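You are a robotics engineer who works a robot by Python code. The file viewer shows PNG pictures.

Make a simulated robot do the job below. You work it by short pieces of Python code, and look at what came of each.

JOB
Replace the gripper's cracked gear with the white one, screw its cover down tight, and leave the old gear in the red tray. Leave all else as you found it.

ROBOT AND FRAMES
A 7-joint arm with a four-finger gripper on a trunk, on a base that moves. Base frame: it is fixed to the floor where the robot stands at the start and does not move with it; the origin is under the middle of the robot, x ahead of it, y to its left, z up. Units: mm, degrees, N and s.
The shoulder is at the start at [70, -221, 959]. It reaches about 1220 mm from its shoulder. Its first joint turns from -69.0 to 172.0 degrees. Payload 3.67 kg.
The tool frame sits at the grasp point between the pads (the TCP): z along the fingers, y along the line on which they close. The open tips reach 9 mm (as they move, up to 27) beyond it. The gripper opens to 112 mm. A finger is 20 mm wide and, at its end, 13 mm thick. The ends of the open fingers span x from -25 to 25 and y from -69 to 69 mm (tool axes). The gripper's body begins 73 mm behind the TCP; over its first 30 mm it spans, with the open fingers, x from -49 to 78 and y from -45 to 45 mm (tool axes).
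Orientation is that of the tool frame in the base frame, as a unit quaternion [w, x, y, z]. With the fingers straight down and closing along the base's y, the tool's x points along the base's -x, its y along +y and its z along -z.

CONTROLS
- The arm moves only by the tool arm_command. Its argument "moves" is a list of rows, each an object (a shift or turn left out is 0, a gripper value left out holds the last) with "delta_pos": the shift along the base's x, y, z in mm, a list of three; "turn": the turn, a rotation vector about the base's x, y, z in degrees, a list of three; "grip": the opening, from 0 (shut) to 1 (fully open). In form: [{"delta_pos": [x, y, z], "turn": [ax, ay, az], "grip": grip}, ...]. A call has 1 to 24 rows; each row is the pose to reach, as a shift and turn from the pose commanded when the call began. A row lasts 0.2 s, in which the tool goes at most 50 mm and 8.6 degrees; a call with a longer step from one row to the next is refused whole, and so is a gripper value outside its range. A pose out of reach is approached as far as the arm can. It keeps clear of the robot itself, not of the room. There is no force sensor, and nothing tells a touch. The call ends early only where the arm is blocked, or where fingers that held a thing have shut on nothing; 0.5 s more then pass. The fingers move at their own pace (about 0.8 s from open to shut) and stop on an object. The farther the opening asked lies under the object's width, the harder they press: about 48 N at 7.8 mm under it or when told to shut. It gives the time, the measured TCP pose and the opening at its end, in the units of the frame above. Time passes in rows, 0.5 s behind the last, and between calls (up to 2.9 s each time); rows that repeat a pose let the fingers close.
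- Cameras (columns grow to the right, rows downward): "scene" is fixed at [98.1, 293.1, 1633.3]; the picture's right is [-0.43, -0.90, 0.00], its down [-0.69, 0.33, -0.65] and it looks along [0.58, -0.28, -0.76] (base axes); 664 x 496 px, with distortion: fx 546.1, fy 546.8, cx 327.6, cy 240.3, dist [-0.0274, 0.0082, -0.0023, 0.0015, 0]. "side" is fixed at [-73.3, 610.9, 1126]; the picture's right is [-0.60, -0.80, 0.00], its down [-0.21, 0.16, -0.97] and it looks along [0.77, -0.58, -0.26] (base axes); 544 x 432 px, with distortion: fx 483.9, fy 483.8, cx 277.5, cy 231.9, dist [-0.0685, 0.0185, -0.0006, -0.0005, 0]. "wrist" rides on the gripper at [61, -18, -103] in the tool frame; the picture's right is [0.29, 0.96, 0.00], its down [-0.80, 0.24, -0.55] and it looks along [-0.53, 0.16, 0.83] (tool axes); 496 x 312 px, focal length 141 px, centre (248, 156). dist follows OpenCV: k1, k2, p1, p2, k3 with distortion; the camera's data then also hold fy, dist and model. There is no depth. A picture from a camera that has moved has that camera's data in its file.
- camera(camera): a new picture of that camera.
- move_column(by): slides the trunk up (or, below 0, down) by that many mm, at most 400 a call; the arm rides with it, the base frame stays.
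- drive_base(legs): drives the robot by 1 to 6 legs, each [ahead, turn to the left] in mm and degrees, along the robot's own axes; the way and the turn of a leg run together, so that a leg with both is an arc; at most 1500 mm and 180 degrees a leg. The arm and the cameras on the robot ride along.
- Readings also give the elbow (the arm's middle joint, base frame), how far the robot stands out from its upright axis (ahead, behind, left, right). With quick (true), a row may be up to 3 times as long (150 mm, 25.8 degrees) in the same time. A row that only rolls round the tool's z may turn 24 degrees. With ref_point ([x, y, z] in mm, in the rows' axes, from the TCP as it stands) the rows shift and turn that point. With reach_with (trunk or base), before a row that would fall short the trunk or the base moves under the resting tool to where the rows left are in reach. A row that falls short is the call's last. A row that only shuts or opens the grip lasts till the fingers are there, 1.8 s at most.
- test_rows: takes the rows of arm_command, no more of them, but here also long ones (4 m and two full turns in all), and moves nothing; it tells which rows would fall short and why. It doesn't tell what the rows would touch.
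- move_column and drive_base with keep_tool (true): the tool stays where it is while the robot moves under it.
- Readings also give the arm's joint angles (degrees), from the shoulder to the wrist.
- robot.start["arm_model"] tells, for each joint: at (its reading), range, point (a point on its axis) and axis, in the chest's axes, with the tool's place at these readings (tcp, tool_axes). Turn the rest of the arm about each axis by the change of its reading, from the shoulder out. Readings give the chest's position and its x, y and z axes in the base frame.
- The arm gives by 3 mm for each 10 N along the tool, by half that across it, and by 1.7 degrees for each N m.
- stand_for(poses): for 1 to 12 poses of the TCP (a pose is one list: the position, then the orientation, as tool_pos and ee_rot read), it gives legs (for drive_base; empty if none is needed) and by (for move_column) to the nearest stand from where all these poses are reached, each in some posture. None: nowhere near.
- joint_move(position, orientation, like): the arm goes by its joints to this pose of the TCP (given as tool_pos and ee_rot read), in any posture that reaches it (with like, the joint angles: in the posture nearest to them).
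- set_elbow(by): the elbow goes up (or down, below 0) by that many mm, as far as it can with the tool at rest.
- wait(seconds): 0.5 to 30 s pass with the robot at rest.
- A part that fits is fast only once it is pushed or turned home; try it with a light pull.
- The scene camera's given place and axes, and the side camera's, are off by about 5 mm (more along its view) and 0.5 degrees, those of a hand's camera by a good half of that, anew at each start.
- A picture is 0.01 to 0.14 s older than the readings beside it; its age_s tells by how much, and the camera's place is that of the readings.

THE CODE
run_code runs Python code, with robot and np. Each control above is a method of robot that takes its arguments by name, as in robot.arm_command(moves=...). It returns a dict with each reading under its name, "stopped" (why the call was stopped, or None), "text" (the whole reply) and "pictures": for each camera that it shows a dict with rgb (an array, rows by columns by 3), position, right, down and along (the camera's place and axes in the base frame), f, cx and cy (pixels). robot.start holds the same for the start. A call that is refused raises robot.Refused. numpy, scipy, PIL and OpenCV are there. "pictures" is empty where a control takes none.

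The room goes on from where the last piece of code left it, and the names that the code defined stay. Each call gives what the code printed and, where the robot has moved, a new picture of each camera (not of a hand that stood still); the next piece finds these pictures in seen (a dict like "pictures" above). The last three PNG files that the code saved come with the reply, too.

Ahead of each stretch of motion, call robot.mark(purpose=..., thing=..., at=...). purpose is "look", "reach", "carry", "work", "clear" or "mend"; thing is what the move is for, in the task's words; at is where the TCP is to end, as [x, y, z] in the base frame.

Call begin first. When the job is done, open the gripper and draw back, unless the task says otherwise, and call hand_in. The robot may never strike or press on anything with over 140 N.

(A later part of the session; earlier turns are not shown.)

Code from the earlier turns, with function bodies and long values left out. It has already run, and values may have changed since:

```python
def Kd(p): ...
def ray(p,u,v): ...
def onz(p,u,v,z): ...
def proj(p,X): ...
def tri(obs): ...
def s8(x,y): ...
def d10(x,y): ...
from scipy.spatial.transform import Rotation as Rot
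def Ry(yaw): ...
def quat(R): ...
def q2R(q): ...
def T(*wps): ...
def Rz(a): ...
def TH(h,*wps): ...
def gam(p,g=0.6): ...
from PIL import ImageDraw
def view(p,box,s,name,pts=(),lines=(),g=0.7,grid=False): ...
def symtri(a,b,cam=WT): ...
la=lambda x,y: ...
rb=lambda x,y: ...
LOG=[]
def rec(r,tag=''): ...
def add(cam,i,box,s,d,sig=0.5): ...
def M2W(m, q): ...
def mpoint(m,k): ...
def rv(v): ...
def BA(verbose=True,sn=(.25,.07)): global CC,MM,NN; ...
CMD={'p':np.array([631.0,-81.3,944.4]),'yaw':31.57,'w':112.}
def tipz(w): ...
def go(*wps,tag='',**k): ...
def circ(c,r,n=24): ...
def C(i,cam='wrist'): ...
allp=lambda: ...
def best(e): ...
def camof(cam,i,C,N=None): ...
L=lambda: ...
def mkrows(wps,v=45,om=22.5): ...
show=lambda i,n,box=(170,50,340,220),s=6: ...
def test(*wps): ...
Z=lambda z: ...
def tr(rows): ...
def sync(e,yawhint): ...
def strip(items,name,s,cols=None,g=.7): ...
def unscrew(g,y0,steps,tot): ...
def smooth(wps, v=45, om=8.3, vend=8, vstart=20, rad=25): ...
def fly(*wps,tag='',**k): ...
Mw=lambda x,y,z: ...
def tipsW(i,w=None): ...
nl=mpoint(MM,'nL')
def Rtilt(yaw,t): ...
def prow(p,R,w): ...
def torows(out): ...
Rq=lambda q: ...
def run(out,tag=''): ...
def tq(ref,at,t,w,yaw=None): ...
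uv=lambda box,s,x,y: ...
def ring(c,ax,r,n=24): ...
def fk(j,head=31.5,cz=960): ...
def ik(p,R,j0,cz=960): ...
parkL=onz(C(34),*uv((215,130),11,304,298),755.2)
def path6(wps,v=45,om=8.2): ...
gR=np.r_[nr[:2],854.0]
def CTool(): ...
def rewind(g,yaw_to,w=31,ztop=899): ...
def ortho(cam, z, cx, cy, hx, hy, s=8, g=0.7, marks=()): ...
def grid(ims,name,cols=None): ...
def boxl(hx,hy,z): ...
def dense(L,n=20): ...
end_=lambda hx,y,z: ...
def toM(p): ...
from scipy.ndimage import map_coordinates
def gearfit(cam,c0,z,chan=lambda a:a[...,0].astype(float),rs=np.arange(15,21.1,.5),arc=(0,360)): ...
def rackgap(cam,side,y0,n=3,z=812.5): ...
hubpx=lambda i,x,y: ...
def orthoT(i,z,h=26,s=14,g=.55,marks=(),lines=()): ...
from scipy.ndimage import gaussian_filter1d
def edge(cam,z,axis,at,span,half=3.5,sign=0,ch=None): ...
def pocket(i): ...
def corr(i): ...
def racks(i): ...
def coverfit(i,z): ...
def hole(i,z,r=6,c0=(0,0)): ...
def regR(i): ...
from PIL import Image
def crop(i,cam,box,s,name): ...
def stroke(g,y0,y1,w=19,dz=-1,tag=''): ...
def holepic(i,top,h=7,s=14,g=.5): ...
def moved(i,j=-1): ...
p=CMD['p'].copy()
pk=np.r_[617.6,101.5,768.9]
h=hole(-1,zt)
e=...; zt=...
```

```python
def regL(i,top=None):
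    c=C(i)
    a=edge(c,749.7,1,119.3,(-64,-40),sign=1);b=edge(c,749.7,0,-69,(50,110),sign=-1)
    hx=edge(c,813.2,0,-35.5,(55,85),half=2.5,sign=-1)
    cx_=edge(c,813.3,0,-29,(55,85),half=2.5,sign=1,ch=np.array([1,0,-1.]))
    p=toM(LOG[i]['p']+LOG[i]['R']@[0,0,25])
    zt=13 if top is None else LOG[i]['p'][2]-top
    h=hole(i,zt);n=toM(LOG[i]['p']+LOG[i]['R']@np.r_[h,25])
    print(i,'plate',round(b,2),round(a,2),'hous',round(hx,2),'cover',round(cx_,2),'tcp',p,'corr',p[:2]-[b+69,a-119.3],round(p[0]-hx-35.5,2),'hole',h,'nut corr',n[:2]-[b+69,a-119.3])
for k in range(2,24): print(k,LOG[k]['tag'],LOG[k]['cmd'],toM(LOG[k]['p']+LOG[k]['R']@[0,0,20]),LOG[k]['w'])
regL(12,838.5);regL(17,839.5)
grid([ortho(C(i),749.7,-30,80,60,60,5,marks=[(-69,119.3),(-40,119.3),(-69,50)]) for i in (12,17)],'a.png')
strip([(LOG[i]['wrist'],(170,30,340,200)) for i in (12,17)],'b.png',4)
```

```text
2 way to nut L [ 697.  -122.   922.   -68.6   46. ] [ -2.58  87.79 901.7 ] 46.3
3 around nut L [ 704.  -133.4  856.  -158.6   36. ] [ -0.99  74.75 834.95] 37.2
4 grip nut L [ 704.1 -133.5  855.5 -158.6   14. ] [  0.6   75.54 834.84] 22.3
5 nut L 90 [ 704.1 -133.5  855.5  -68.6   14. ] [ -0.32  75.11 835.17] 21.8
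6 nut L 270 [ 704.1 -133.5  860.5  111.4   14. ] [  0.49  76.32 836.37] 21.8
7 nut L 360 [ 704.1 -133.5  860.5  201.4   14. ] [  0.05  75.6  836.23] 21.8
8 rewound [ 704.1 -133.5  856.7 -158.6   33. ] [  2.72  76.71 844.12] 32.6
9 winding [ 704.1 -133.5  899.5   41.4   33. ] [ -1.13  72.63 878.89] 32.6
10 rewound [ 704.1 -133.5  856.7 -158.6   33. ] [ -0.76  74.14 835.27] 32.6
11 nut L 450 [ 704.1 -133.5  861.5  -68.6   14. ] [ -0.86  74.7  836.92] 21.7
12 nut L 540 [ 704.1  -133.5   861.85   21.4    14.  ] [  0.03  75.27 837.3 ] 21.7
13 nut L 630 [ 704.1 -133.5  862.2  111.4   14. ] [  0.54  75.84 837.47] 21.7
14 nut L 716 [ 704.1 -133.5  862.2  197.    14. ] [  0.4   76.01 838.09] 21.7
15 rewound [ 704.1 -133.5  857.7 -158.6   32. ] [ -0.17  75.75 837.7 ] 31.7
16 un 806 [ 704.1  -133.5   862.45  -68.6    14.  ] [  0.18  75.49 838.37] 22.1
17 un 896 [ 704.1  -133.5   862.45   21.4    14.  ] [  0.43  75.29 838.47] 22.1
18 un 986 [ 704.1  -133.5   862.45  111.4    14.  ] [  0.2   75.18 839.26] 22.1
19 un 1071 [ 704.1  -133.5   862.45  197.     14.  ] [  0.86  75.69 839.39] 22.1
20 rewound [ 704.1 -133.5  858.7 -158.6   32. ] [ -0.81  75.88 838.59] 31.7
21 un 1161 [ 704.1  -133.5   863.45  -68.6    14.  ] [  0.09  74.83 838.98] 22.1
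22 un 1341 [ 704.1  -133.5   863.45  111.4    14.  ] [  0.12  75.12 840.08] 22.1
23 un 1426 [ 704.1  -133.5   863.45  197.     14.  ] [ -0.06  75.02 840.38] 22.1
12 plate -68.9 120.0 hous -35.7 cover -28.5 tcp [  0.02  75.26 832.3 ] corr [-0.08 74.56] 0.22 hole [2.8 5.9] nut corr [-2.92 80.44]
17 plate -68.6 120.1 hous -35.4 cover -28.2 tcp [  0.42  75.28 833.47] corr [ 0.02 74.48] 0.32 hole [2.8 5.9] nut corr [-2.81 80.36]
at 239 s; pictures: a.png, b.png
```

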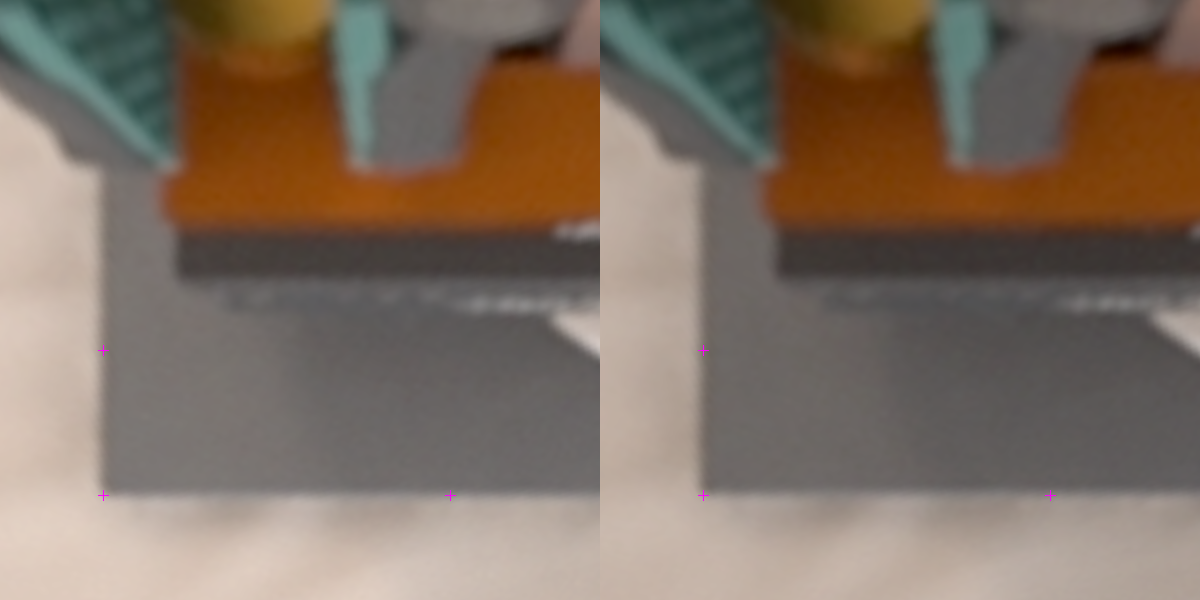

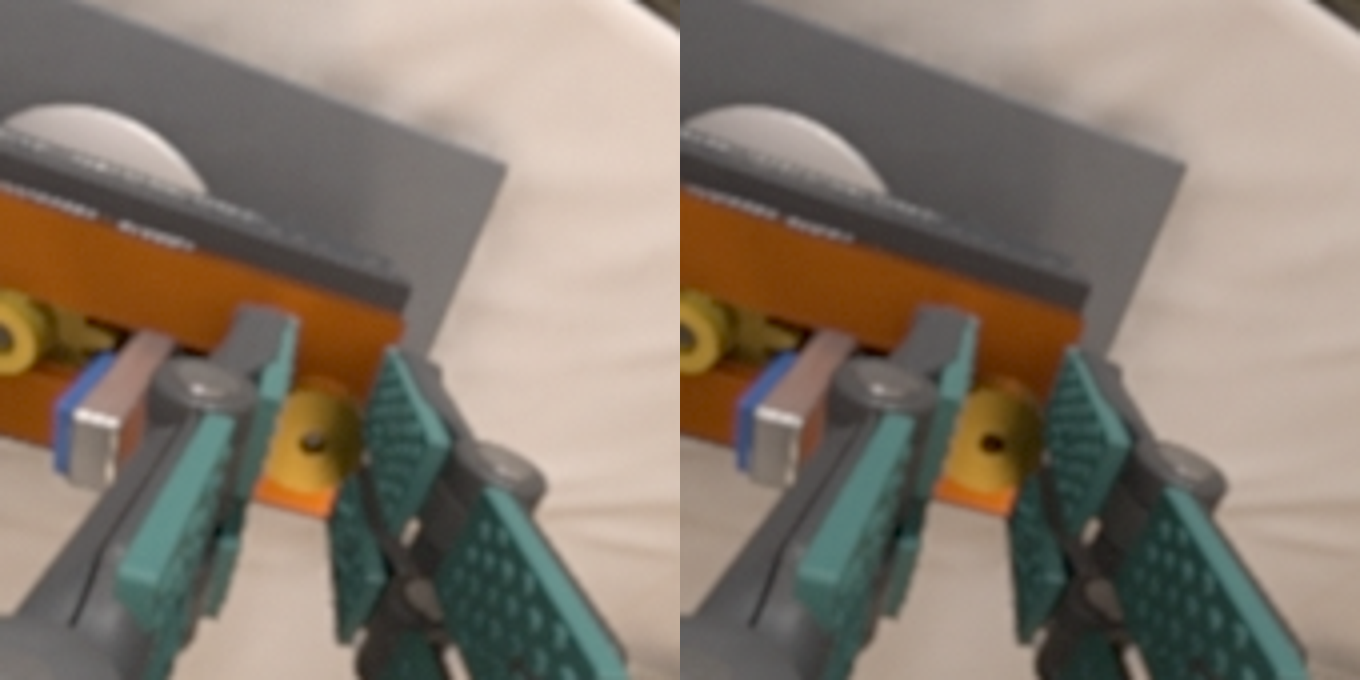

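```python
def regL(i):
    c=C(i)
    a=edge(c,749.7,1,119.3,(-62,-25),sign=1);b=edge(c,749.7,0,-69,(50,110),sign=-1)
    hx=edge(c,813.2,0,-35.5,(55,85),half=2.5,sign=-1)
    cx_=edge(c,813.3,0,-29,(55,85),half=2.5,sign=1,ch=np.array([1,0,-1.]))
    hy=edge(c,813.2,1,97,(-34.5,-30.5),half=3.5,sign=1)
    p=toM(LOG[i]['p']+LOG[i]['R']@[0,0,25])
    print(i,'plate',round(b,2),round(a,2),'hous',round(hx,2),round(hy,2),'cover',round(cx_,2),'tcp',p,'corr',p[:2]-[b+69,a-119.3],'vs housing',round(p[0]-hx-35.5,2),round(p[1]-hy,2))
regL(12);regL(17)
sL=np.r_[704.05,-133.3]
robot.mark(purpose="carry",thing="left cover nut",at=[704.1,-133.3,853.6])
e=fly((pk+Z(35),-60,19),(np.r_[655,0,880],-15,19),(np.r_[sL,905],22,19),(np.r_[sL,868],37,19),v=35,vstart=8,vend=5,rad=30,tag='nut L over stud')
regL(-1);print(hole(-1,13,r=3))
grid([orthoT(-1,13,marks=[(0,0)]),ortho(C(-1),749.7,-30,80,60,60,6,marks=[(-69,119.3),(-40,119.3),(-69,50)])],'a.png')
```

```text
12 plate -68.9 120.0 hous -35.7 100.4 cover -28.5 tcp [  0.02  75.26 832.3 ] corr [-0.08 74.56] vs housing 0.22 -25.14
17 plate -68.6 120.1 hous -35.4 100.4 cover -28.2 tcp [  0.42  75.28 833.47] corr [ 0.02 74.48] vs housing 0.32 -25.12
112 nut L over stud t 242.5 cmd [ 704.05 -133.3   868.     37.     19.  ] | dp [-1.48 -0.85 -1.56] (read [-0.85 -0.6  -1.4 ] ) dr [0.28 0.26 0.12] w 21.7 j [126.7, 86.2, 67.5, 122.9, 99.9, 100.4, -148.4]
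-1 plate -70.2 120.2 hous -37.0 97.0 cover -28.8 tcp [ -1.77  75.28 841.44] corr [-0.57 74.38] vs housing -0.27 -21.72
[0.4 0. ]
at 243 s; pictures: scene, wrist, side, a.png
```

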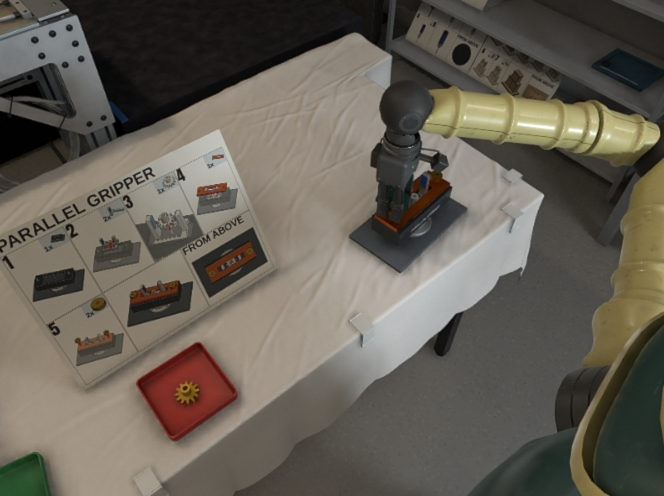

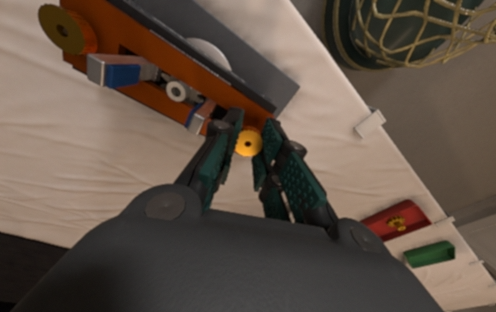

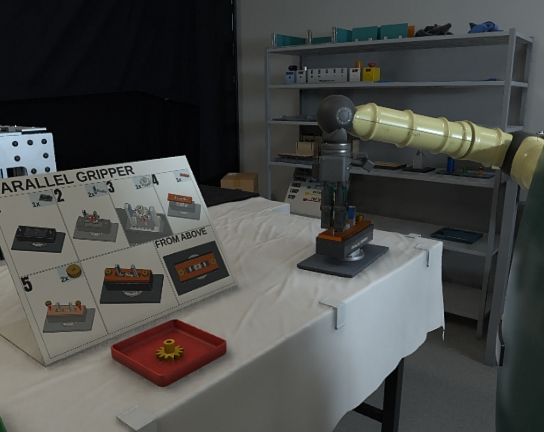

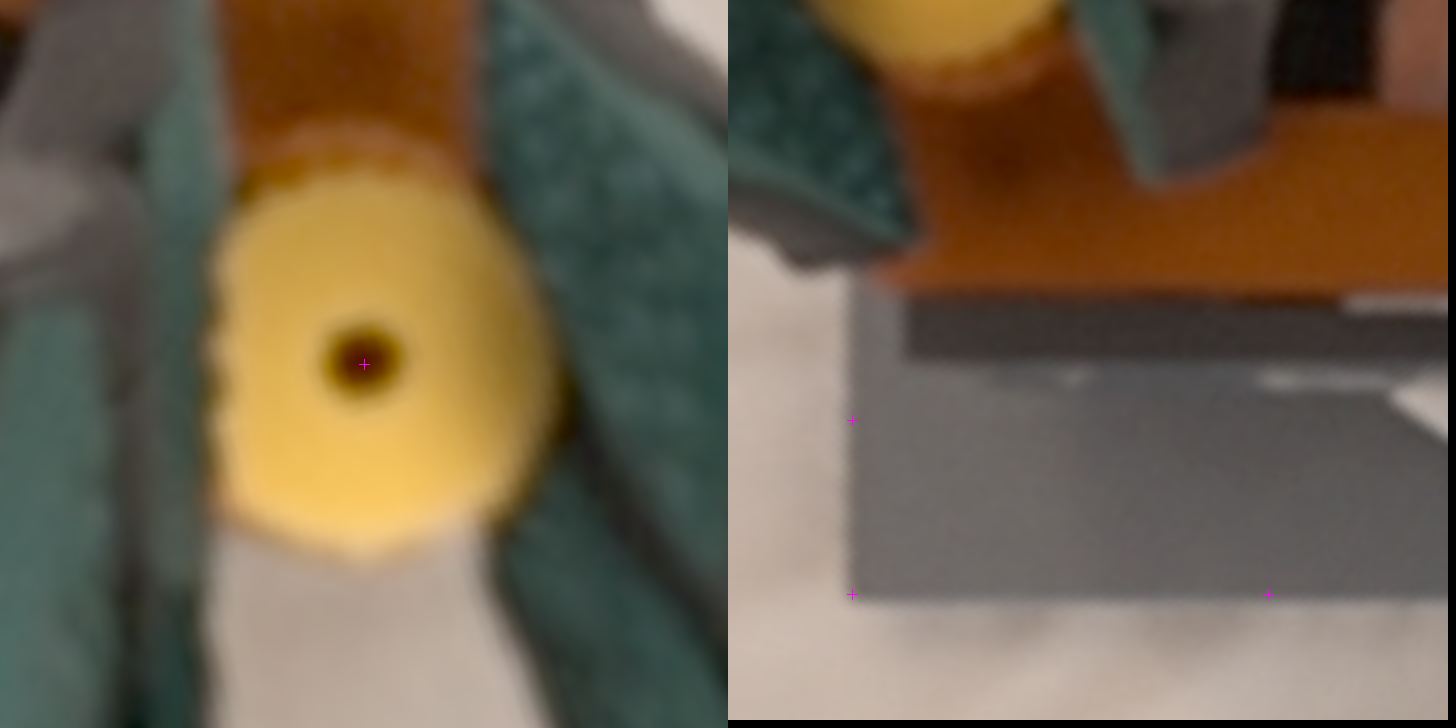

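```python
e=go((np.r_[sL+[-.1,0],861],37,19,2.5),tag='nutL onto stud')
regL(-1);print(hole(-1,13,r=3))
grid([orthoT(-2,13,marks=[(0,0)]),orthoT(-1,13,marks=[(0,0)])],'a.png')
```

```text
113 nutL onto stud t 243.4 cmd [ 703.95 -133.3   861.     37.     19.  ] | dp [ 0.79 -0.79 -1.28] (read [ 0.75 -1.1  -1.4 ] ) dr [0.22 0.22 0.15] w 21.7 j [126.3, 86.3, 67.0, 123.0, 99.4, 99.9, -148.4]
-1 plate -68.8 119.5 hous -35.6 95.6 cover -27.4 tcp [  0.28  74.5  834.72] corr [ 0.08 74.3 ] vs housing 0.38 -21.1
[0.4 0. ]
at 243 s; pictures: scene, wrist, side, a.png
```

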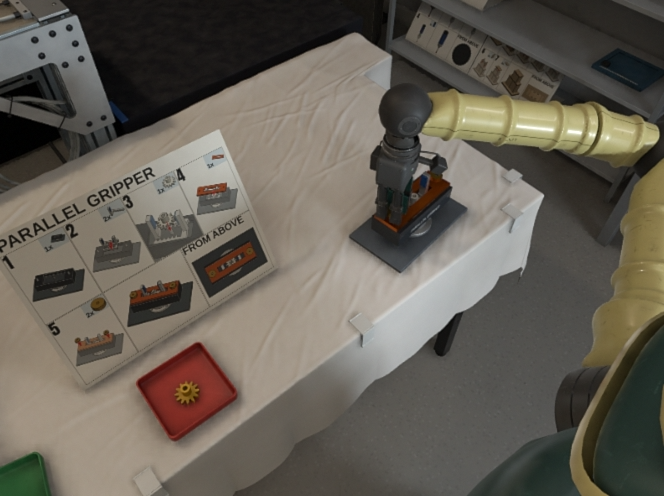

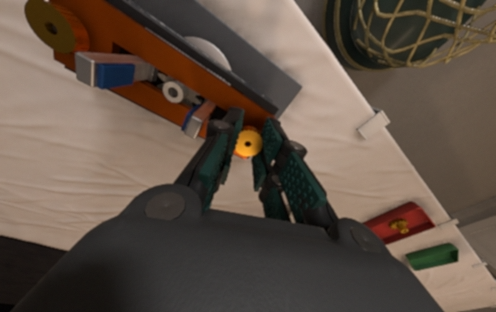

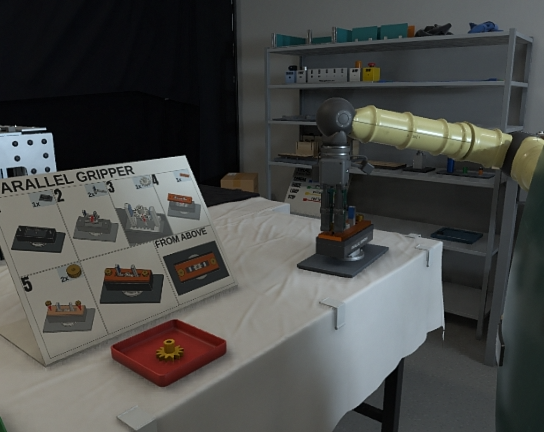

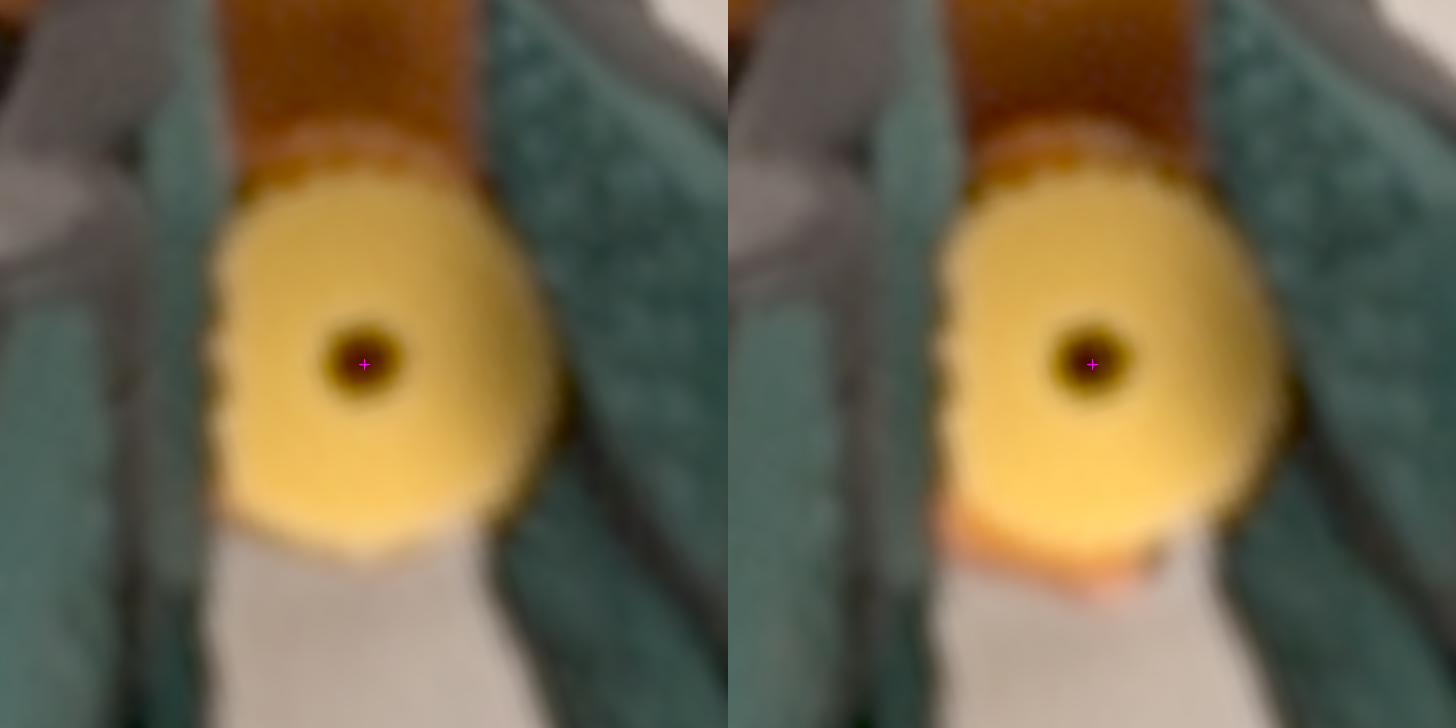

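```python
gL2=np.r_[704.05,-133.35,853.7]
e=go((gL2-Z(.1),37,19,2.5),tag='nutL to thread');regL(-1);print(hole(-1,13,r=3))
assert e['dp'][2]<2.0
robot.mark(purpose="work",thing="left cover nut",at=gL2.tolist())
e=go((gL2,29,19),(gL2,-263,19),tag='nutL in 300');print(hole(-1,13,r=3))
grid([orthoT(-2,13,marks=[(0,0)]),orthoT(-1,13,marks=[(0,0)])],'a.png')
```

```text
114 nutL to thread t 244.2 cmd [ 704.05 -133.35  853.6    37.     19.  ] | dp [ 0.23 -0.1   0.32] (read [0.25 0.25 0.5 ] ) dr [0.21 0.22 0.17] w 21.7 j [126.0, 86.5, 66.7, 123.2, 99.0, 99.3, -148.5]
-1 plate -69.0 119.8 hous -35.8 95.4 cover -27.6 tcp [  0.09  75.27 828.92] corr [ 0.09 74.77] vs housing 0.39 -20.13
[0.6 0.1]
115 nutL in 300 t 247.7 cmd [ 704.05 -133.35  853.7  -263.     19.  ] | dp [0.86 0.79 0.33] (read [1.35 0.85 0.2 ] ) dr [-0.03 -0.02 -0.2 ] w 21.7 j [129.0, 86.3, 63.6, 123.3, 98.9, 99.2, 152.0]
[0.3 0.6]
at 248 s; pictures: scene, wrist, side, a.png
```

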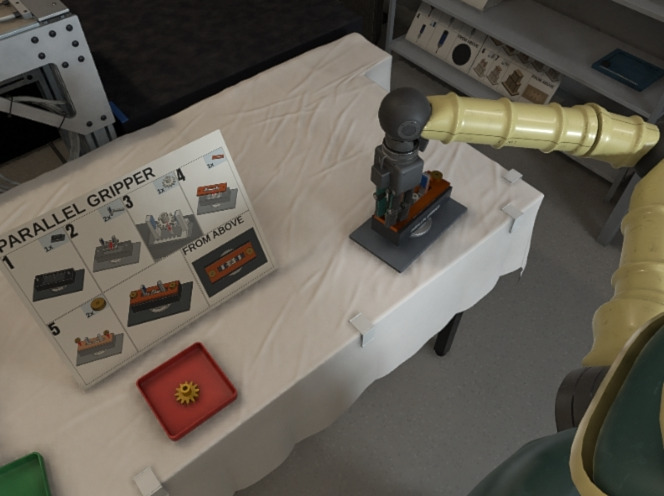

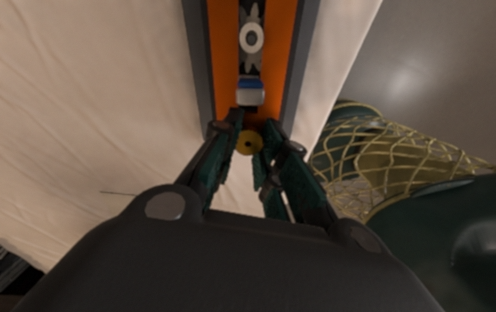

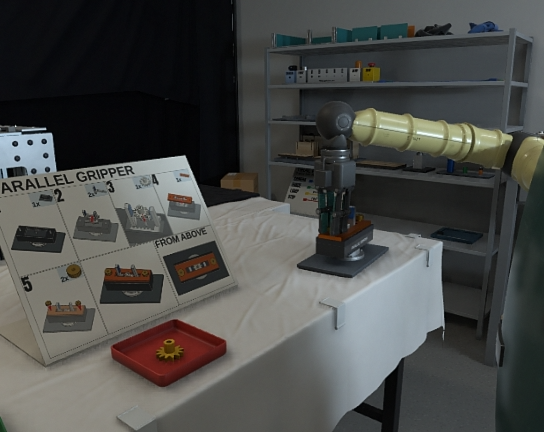

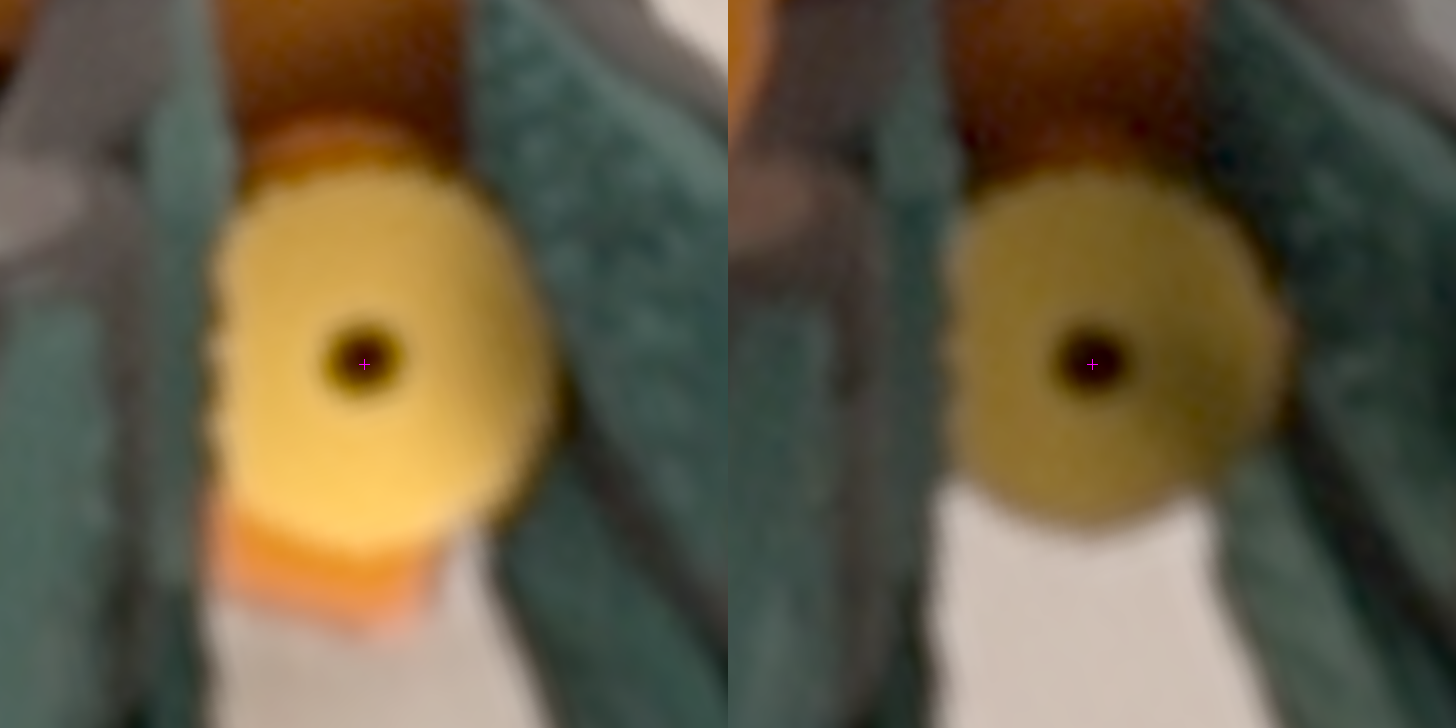

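```python
g=np.r_[704.05,-133.35,855.2]
robot.mark(purpose="work",thing="left cover nut",at=g.tolist())
e=run(rewind(g,37),'rewound');regL(-1);h=hole(-1,e['p'][2]-840.2,r=4);print(h)
assert abs(e['dp'][2])<2.2 and abs(h).max()<2.2
e=stroke(g,37,-263,tag='nutL in 600')
grid([orthoT(-2,LOG[-2]['p'][2]-840.2,marks=[(0,0)]),orthoT(-1,LOG[-1]['p'][2]-839.4,marks=[(0,0)])],'a.png')
```

```text
116 rewound t 252.1 cmd [ 704.05 -133.35  855.2    37.     31.  ] | dp [ 0.54  0.39 -0.41] (read [ 0.15 -0.45 -0.5 ] ) dr [-0.   -0.12 -0.06] w 30.9 j [127.1, 86.4, 65.5, 123.4, 98.7, 99.2, -148.1]
-1 plate -68.4 120.0 hous -35.2 95.9 cover -26.8 tcp [  0.66  75.47 829.79] corr [ 0.06 74.77] vs housing 0.36 -20.43
[ 0.2 -0.5]
117 nutL in 600 t 255.7 cmd [ 704.05 -133.35  854.2  -263.     19.  ] | dp [ 0.62  0.16 -0.36] (read [ 0.65  0.35 -0.4 ] ) dr [ 0.08  0.   -0.27] w 22.6 j [129.5, 86.3, 63.0, 123.4, 98.8, 99.0, 152.0]
at 256 s; pictures: scene, wrist, side, a.png
```

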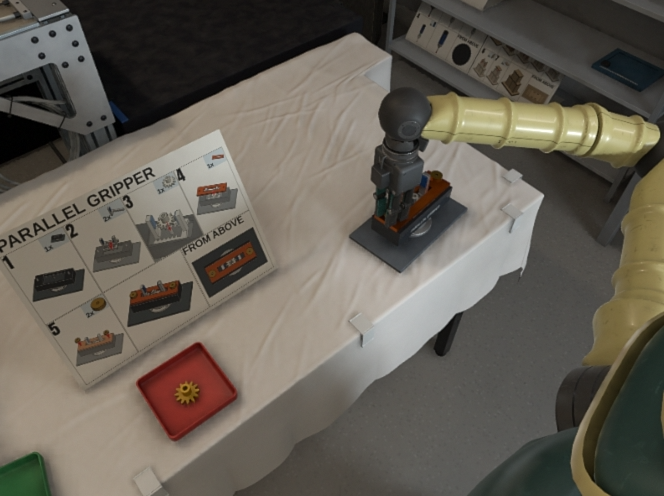

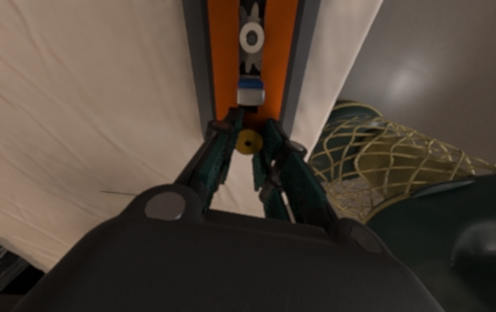

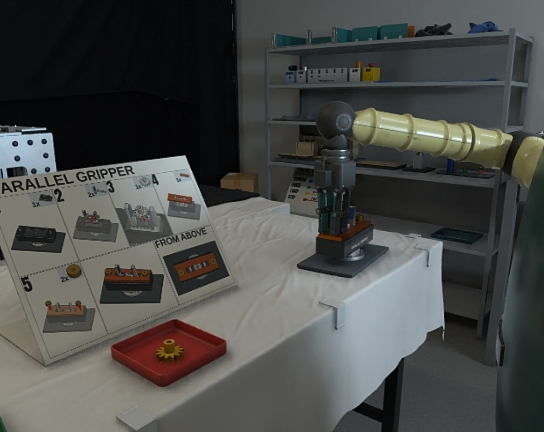

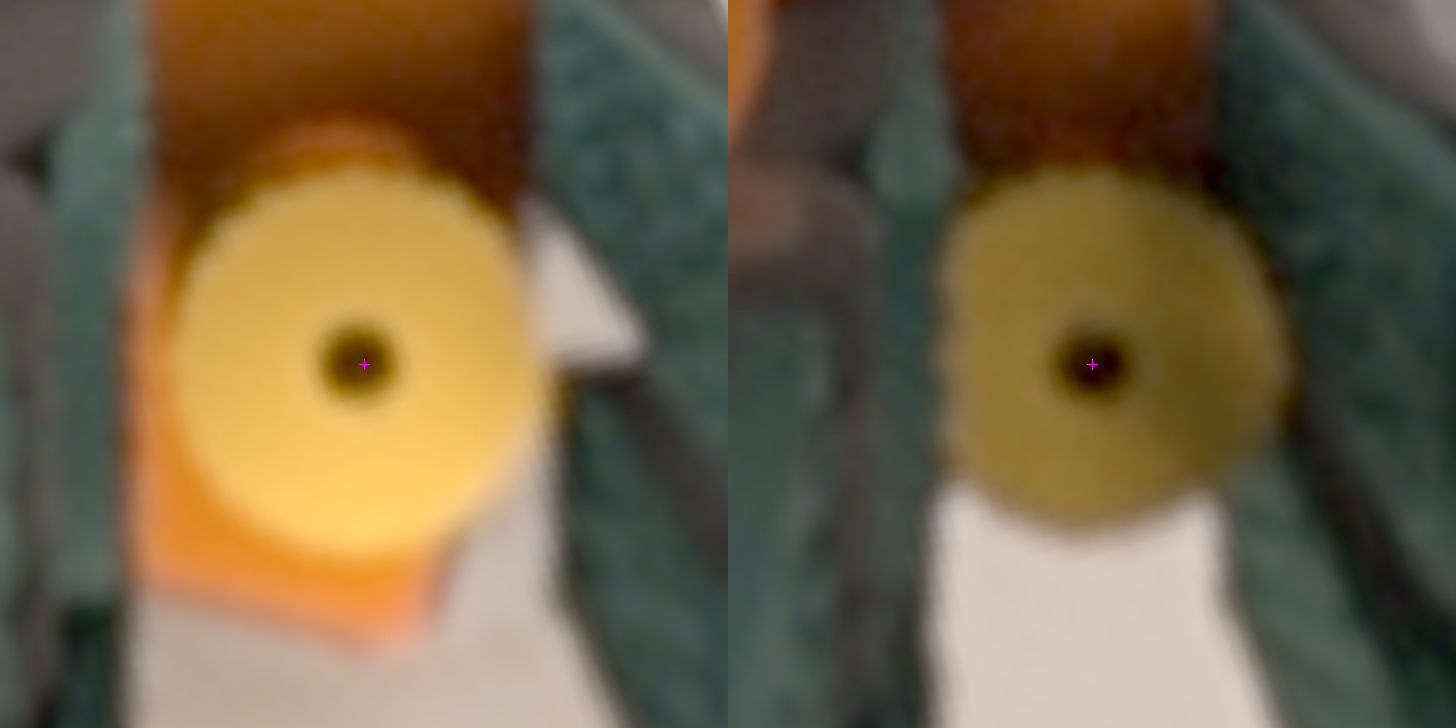

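```python
for n,zg,top in ((900,855.0,839.4),(1200,854.7,838.6)):
    g=np.r_[704.05,-133.35,zg]
    e=run(rewind(g,37),'rewound');h=hole(-1,e['p'][2]-top,r=4);print(h)
    assert abs(e['dp'][2])<2.4 and abs(h).max()<2.6
    e=stroke(g,37,-263,tag='nutL in %d'%n)
    assert abs(e['dr'][2])<0.8
grid([holepic(i,t) for i,t in ((116,840.2),(118,839.4),(120,838.6),(117,839.4),(119,838.6),(121,837.8))],'a.png',cols=6)
```

```text
118 rewound t 260.1 cmd [ 704.05 -133.35  855.     37.     31.  ] | dp [-0.34  0.18  0.09] (read [-0.55  0.25  0.2 ] ) dr [ 0.01 -0.12  0.34] w 31.6 j [123.2, 86.4, 69.8, 123.4, 98.7, 99.8, -148.4]
[ 0.  -0.6]
119 nutL in 900 t 263.8 cmd [ 704.05 -133.35  854.   -263.     19.  ] | dp [-0.31  0.34 -0.79] (read [-0.55 -0.25 -1.  ] ) dr [ 0.11  0.26 -0.27] w 22.5 j [128.7, 86.2, 64.3, 123.1, 99.3, 99.5, 152.1]
120 rewound t 268.3 cmd [ 704.05 -133.35  854.7    37.     31.  ] | dp [ 1.    1.46 -1.05] (read [ 0.35  1.05 -1.1 ] ) dr [0.08 0.12 0.21] w 30.2 j [125.7, 86.2, 67.0, 123.2, 99.0, 99.4, -148.4]
[ 1.1 -0.5]
121 nutL in 1200 t 272.0 cmd [ 704.05 -133.35  853.7  -263.     19.  ] | dp [-0.39 -0.09 -0.95] (read [ 0.65  0.65 -1.5 ] ) dr [ 0.16  0.07 -0.17] w 22.3 j [129.9, 86.4, 62.8, 123.3, 99.1, 99.1, 151.9]
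at 272 s; pictures: scene, wrist, side, a.png
```

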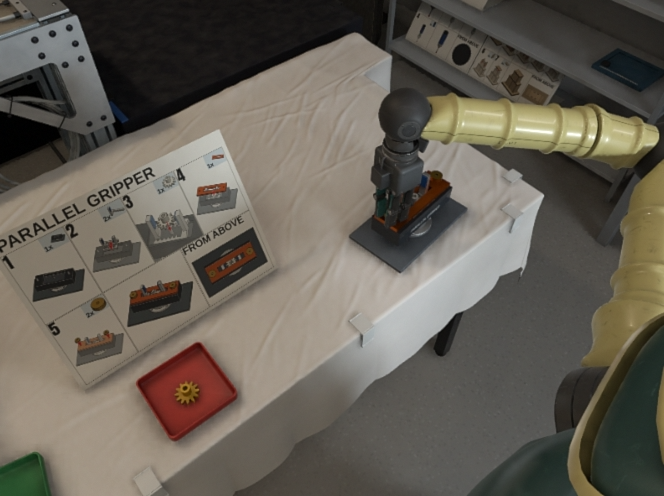

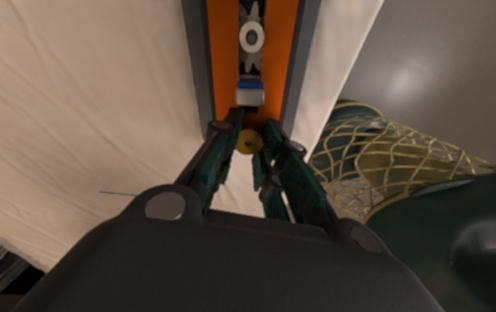

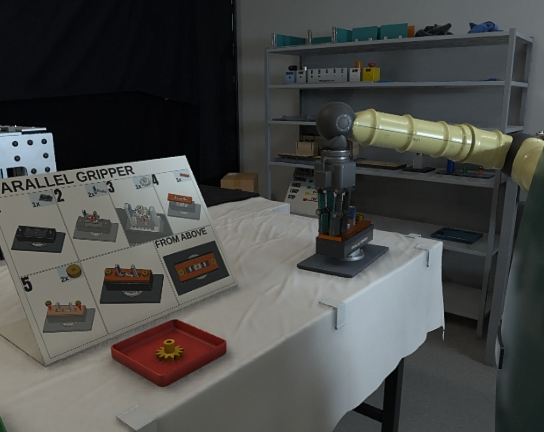

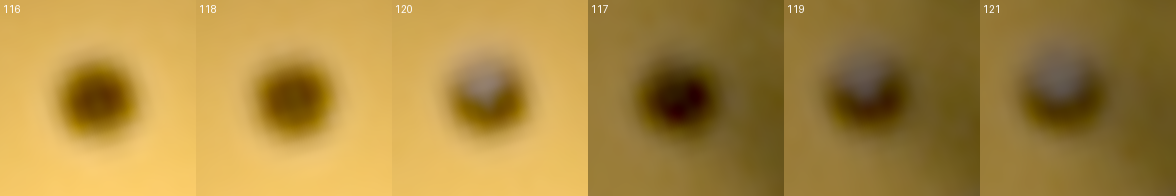

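```python
g=np.r_[704.05,-133.35,854.2]
e=run(rewind(g,37),'rewound');h=hole(-1,e['p'][2]-837.8,r=4);print(h)
assert abs(e['dp'][2])<2.4 and abs(h).max()<2.8
e=stroke(g,37,-193,w=12,dz=-0.7,tag='nutL in 1430');print(moved(92))
p=CMD['p'].copy()
if abs(e['dr'][2])<0.8:
    for y in (-223,-250):
        e=go((p,y,12),tag='nutL %d'%(1237-y),om=15)
grid([orthoT(i,LOG[i]['p'][2]-837,h=20,s=12,marks=[(0,0)]) for i in (-3,-2,-1)],'a.png')
```

```text
122 rewound t 276.3 cmd [ 704.05 -133.35  854.2    37.     31.  ] | dp [ 0.75 -0.07 -1.13] (read [ 0.55  0.25 -0.3 ] ) dr [ 0.04 -0.01  0.25] w 31.0 j [127.6, 86.3, 65.4, 123.2, 99.0, 99.5, -148.6]
[0.1 1. ]
123 nutL in 1430 t 279.3 cmd [ 704.05 -133.35  853.5  -193.     12.  ] | dp [-0.73 -0.16 -0.51] (read [0.75 0.35 0.1 ] ) dr [ 0.    0.17 -0.04] w 22.9 j [133.1, 86.1, 59.6, 123.2, 99.3, 99.1, 81.8]
[('scene', array([-0.25, -0.13], dtype=float32), 0.993), ('side', array([-0.08, -0.01], dtype=float32), 0.996)]
124 nutL 1460 t 280.1 cmd [ 704.05 -133.35  853.5  -223.     12.  ] | dp [ 0.27  0.81 -0.77] (read [0.75 0.35 0.  ] ) dr [0.12 0.1  0.64] w 22.9 j [133.8, 86.1, 58.9, 123.2, 99.3, 99.0, 111.0]
125 nutL 1487 t 280.8 cmd [ 704.05 -133.35  853.5  -250.     12.  ] | dp [ 0.35  0.41 -0.46] (read [ 0.65  0.45 -0.1 ] ) dr [ 0.06 -0.11  1.18] w 23.3 j [134.4, 86.2, 58.2, 123.3, 99.1, 98.9, 137.6]
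at 281 s; pictures: scene, wrist, side, a.png
```

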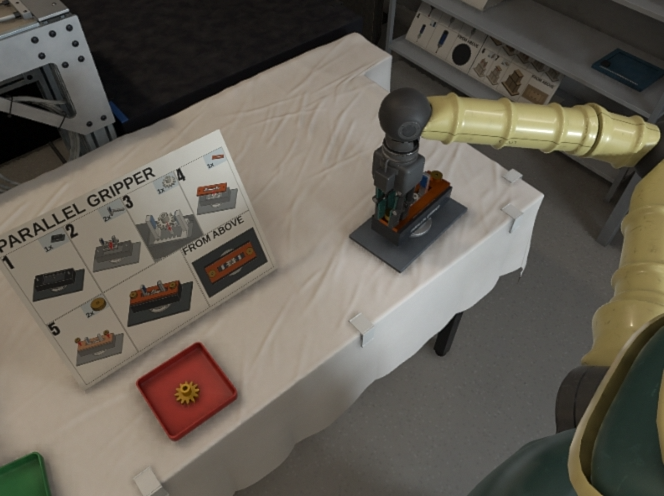

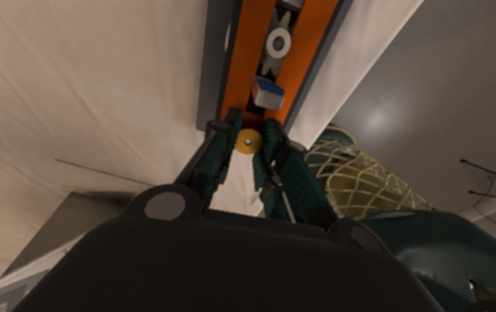

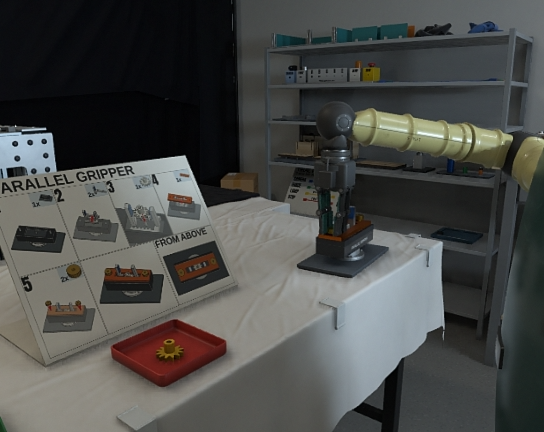

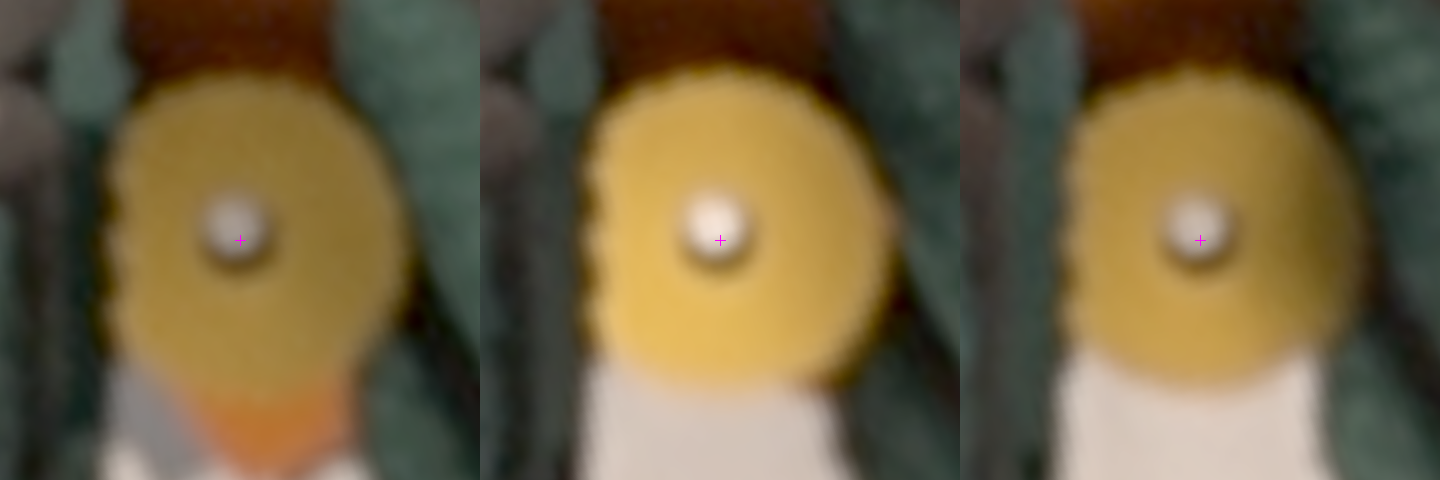

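```python
e=go((p,-266,12),tag='nutL 1503',om=16);print(moved(121))
```

```text
126 nutL 1503 t 281.4 cmd [ 704.05 -133.35  853.5  -266.     12.  ] | dp [ 0.16  0.48 -0.67] (read [ 0.45  0.65 -0.2 ] ) dr [ 0.11 -0.12  0.37] w 23.3 j [134.8, 86.1, 57.8, 123.4, 99.0, 98.8, 154.4]
[('scene', array([ 0.03, -0.07], dtype=float32), 1.0), ('side', array([-0.02, -0.02], dtype=float32), 1.0)]
at 281 s; pictures: scene, wrist, side
```

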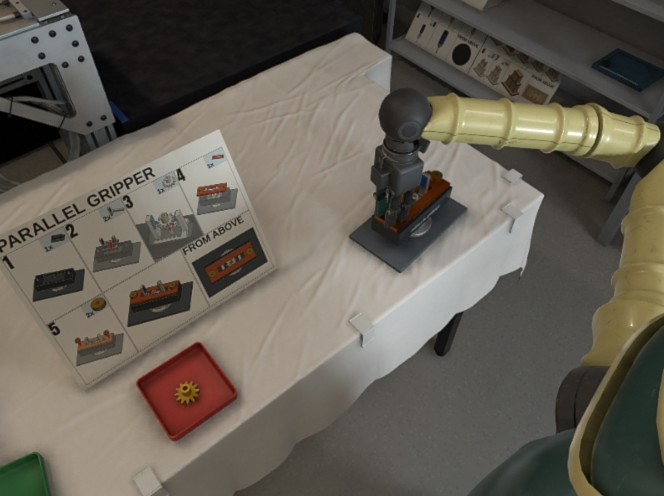

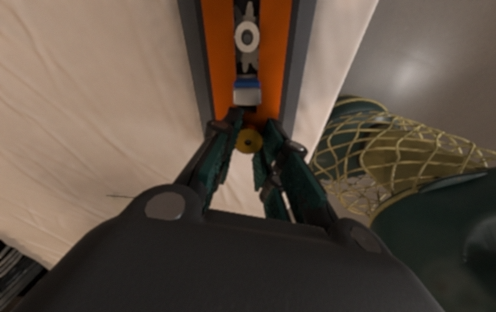

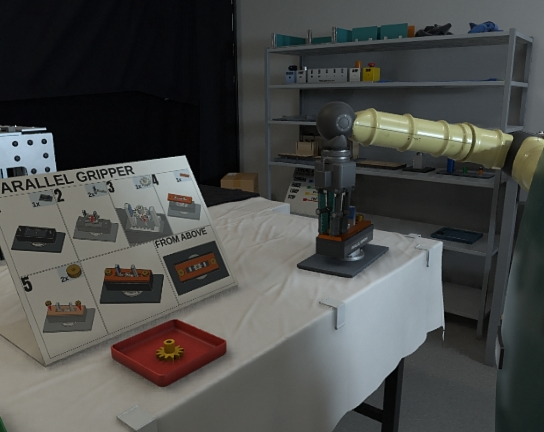

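```python
for k in list(range(4,8))+list(range(22,28)): print(k,LOG[k]['tag'],LOG[k]['cmd'],LOG[k]['dp'],LOG[k]['dr'],LOG[k]['w'])
def polar(i,top,c0=None):
    zt=LOG[i]['p'][2]-top;c=CTool()
    if c0 is None: c0=np.array([0.3,0.])
    th=np.radians(np.arange(-180,180,.5));r=np.arange(9,16,.1);TH,RR=np.meshgrid(th,r)
    q=proj(c,np.c_[(c0[0]+RR*np.cos(TH)).ravel(),(c0[1]+RR*np.sin(TH)).ravel(),np.full(TH.size,zt)])
    return map_coordinates(LOG[i]['wrist']['rgb'][...,1].astype(float),[q[:,1],q[:,0]],order=3).reshape(TH.shape)
ims=[]
for i in (104,105,106,107,122,123,124,125,126):
    P=polar(i,837);H=P-gaussian_filter1d(P,14,axis=1,mode='wrap');H/=P[:10].mean()
    im=Image.fromarray(np.clip(128+H*1500,0,255).astype(np.uint8)).resize((1440,100)).convert('RGB');ImageDraw.Draw(im).text((3,3),str(i),fill=(255,0,0));ims.append(im)
grid(ims,'a.png',cols=1)
```

```text
Traceback (most recent call last):
  File "code111", line 1, in <module>
    for k in list(range(4,8))+list(range(22,28)): print(k,LOG[k]['tag'],LOG[k]['cmd'],LOG[k]['dp'],LOG[k]['dr'],LOG[k]['w'])
                                                                                      ~~~~~~^^^^^^
KeyError: 'dp'
at 281 s; pictures: none, as the robot has not moved
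```

```python
for k in list(range(4,8))+list(range(22,28)): print(k,LOG[k]['tag'],LOG[k]['cmd'],LOG[k]['p'],np.degrees(Rot.from_matrix(LOG[k]['R']@Rq(LOG[k]['cmd']).T).as_rotvec()),LOG[k]['w'])
def polar(i,top,c0=None):
    zt=LOG[i]['p'][2]-top;c=CTool()
    if c0 is None: c0=np.array([0.3,0.])
    th=np.radians(np.arange(-180,180,.5));r=np.arange(9,16,.1);TH,RR=np.meshgrid(th,r)
    q=proj(c,np.c_[(c0[0]+RR*np.cos(TH)).ravel(),(c0[1]+RR*np.sin(TH)).ravel(),np.full(TH.size,zt)])
    return map_coordinates(LOG[i]['wrist']['rgb'][...,1].astype(float),[q[:,1],q[:,0]],order=3).reshape(TH.shape)
ims=[]
for i in (104,105,106,107,122,123,124,125,126):
    P=polar(i,837);H=P-gaussian_filter1d(P,14,axis=1,mode='wrap');H/=P[:10].mean()
    im=Image.fromarray(np.clip(128+H*1500,0,255).astype(np.uint8)).resize((1440,100)).convert('RGB');ImageDraw.Draw(im).text((3,3),str(i),fill=(255,0,0));ims.append(im)
grid(ims,'a.png',cols=1)
```

```text
4 grip nut L [ 704.1 -133.5  855.5 -158.6   14. ] [ 704.52 -132.89  854.84] [-0.08 -0.1   0.04] 22.3
5 nut L 90 [ 704.1 -133.5  855.5  -68.6   14. ] [ 703.9  -133.57  855.17] [-0.24  0.12  0.37] 21.8
6 nut L 270 [ 704.1 -133.5  860.5  111.4   14. ] [ 704.22 -132.26  856.37] [0.07 0.13 0.26] 21.8
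7 nut L 360 [ 704.1 -133.5  860.5  201.4   14. ] [ 704.12 -133.    856.22] [-0.17  0.26 -0.79] 21.8
22 un 1341 [ 704.1  -133.5   863.45  111.4    14.  ] [ 704.3  -133.56  860.08] [0.22 0.09 0.37] 22.1
23 un 1426 [ 704.1  -133.5   863.45  197.     14.  ] [ 704.19 -133.73  860.38] [ 0.25  0.13 -0.01] 22.1
24 rewound [ 704.1 -133.5  859.7 -158.6   32. ] [ 704.11 -133.55  859.68] [-0.08  0.23 -0.17] 31.6
25 un 1516 [ 704.1  -133.5   864.45  -68.6    14.  ] [ 704.81 -134.19  865.13] [ 0.27 -0.13  0.12] 22.0
26 nut L down [ 666.65  -37.7   777.3  -120.     14.  ] [678.87 -73.3  894.19] [-0.25 -0.17 31.35] 11.6
27 above fallen nut [ 658.93   -6.87  788.   -100.     38.  ] [659.58  -6.   788.07] [ 0.11  0.33 -0.06] 37.9
at 281 s; pictures: a.png
```

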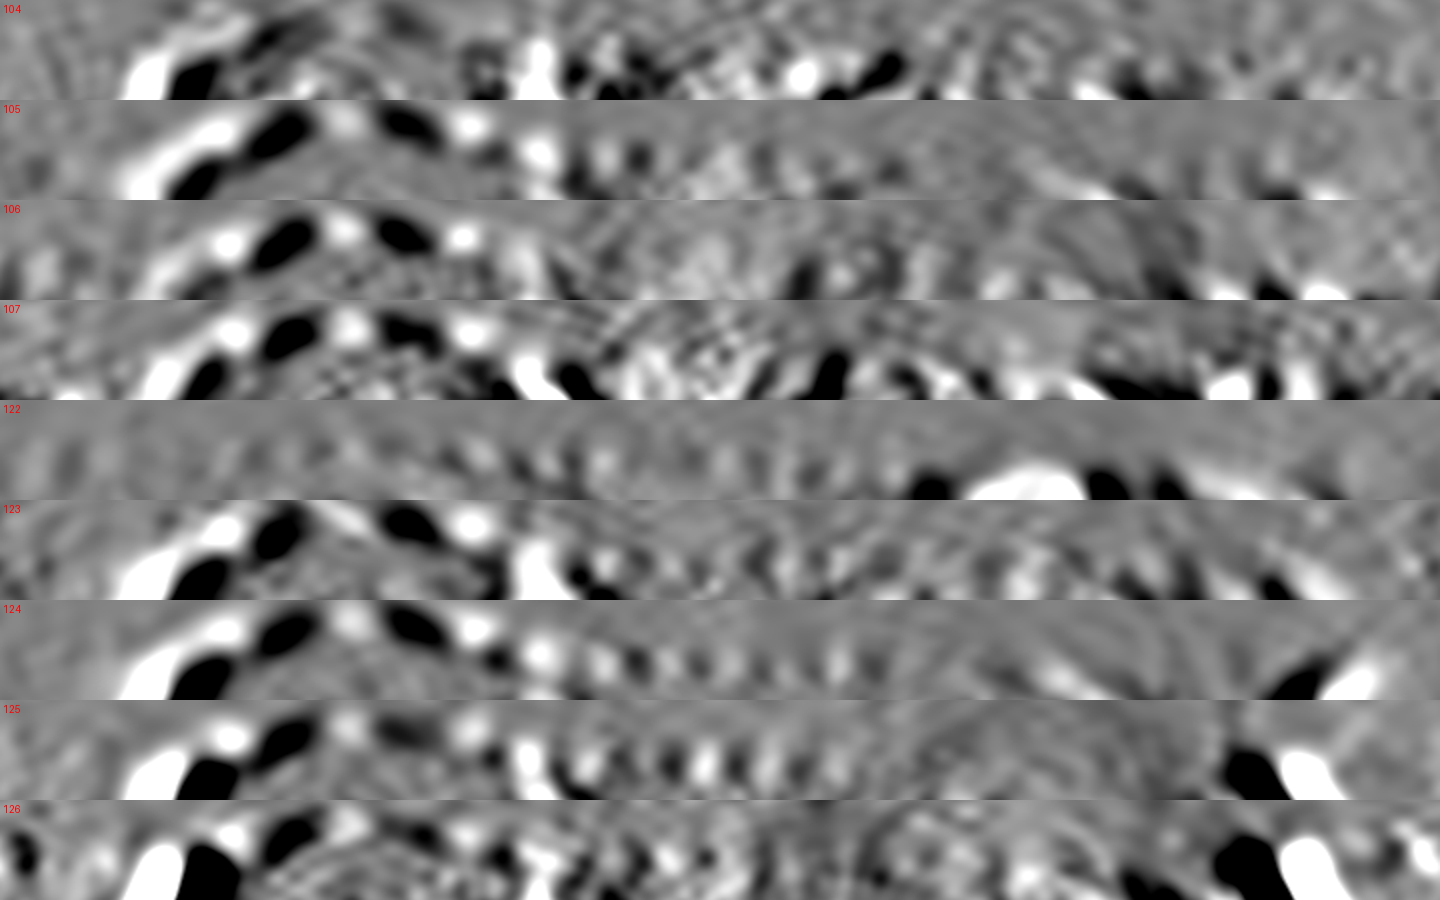

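```python
def avgpic(n=16):
    A=[robot.camera(camera='wrist')['pictures']['wrist']['rgb'].astype(float) for _ in range(n)]
    print('frame diff',np.abs(A[0]-A[1]).mean()); return np.mean(A,0)
def knurl(i,top=837,rgb=None,rng=(-38,45),c0=(0.3,0.)):
    zt=LOG[i]['p'][2]-top;c=CTool();rgb=LOG[i].get('avg',LOG[i]['wrist']['rgb']) if rgb is None else rgb
    thd=np.arange(-180,180,.5);th=np.radians(thd);r=np.arange(9,16,.1);TH,RR=np.meshgrid(th,r)
    q=proj(c,np.c_[(c0[0]+RR*np.cos(TH)).ravel(),(c0[1]+RR*np.sin(TH)).ravel(),np.full(TH.size,zt)])
    P=map_coordinates(rgb[...,1].astype(float),[q[:,1],q[:,0]],order=3).reshape(TH.shape)
    H=(P-gaussian_filter1d(P,14,axis=1,mode='wrap'))/P[:10].mean()
    m=(thd>rng[0])&(thd<rng[1]);s=H[(r>12.4)&(r<14.6)].mean(0)[m];wv=np.hanning(m.sum())
    F=(s*wv*np.exp(1j*24*th[m])).sum()/wv.sum();ph=np.degrees(np.angle(F))/24
    yaw=LOG[i]['cmd'][3]+LOG[i]['dr'][2]
    print(i,'amp',round(abs(F),4),'tool phase',round(ph,1),'world phase',round((ph-yaw+1237)%15,1),'lag',round(LOG[i]['dr'][2],2))
    im=Image.fromarray(np.clip(128+H*1500,0,255).astype(np.uint8)).resize((1440,100)).convert('RGB');ImageDraw.Draw(im).text((3,3),str(i),fill=(255,0,0));return im
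LOG[126]['avg']=avgpic(20)
grid([knurl(i) for i in (103,104,105,106,107,108,123,124,125,126)],'a.png',cols=1)
```

```text
frame diff 3.25740970499035
103 amp 0.0078 tool phase -5.0 world phase 14.9 lag 0.1
104 amp 0.0122 tool phase 4.4 world phase 9.5 lag -0.08
105 amp 0.0116 tool phase 2.3 world phase 6.7 lag 0.56
106 amp 0.0075 tool phase -2.7 world phase 0.5 lag 1.73
107 amp 0.0075 tool phase 4.8 world phase 5.9 lag 0.9
108 amp 0.0013 tool phase 6.3 world phase 7.0 lag -0.18
123 amp 0.0142 tool phase 1.7 world phase 6.7 lag -0.04
124 amp 0.013 tool phase 1.8 world phase 6.2 lag 0.64
125 amp 0.0211 tool phase -3.4 world phase 12.4 lag 1.18
126 amp 0.0173 tool phase 2.3 world phase 5.0 lag 0.37
at 281 s; pictures: a.png
```

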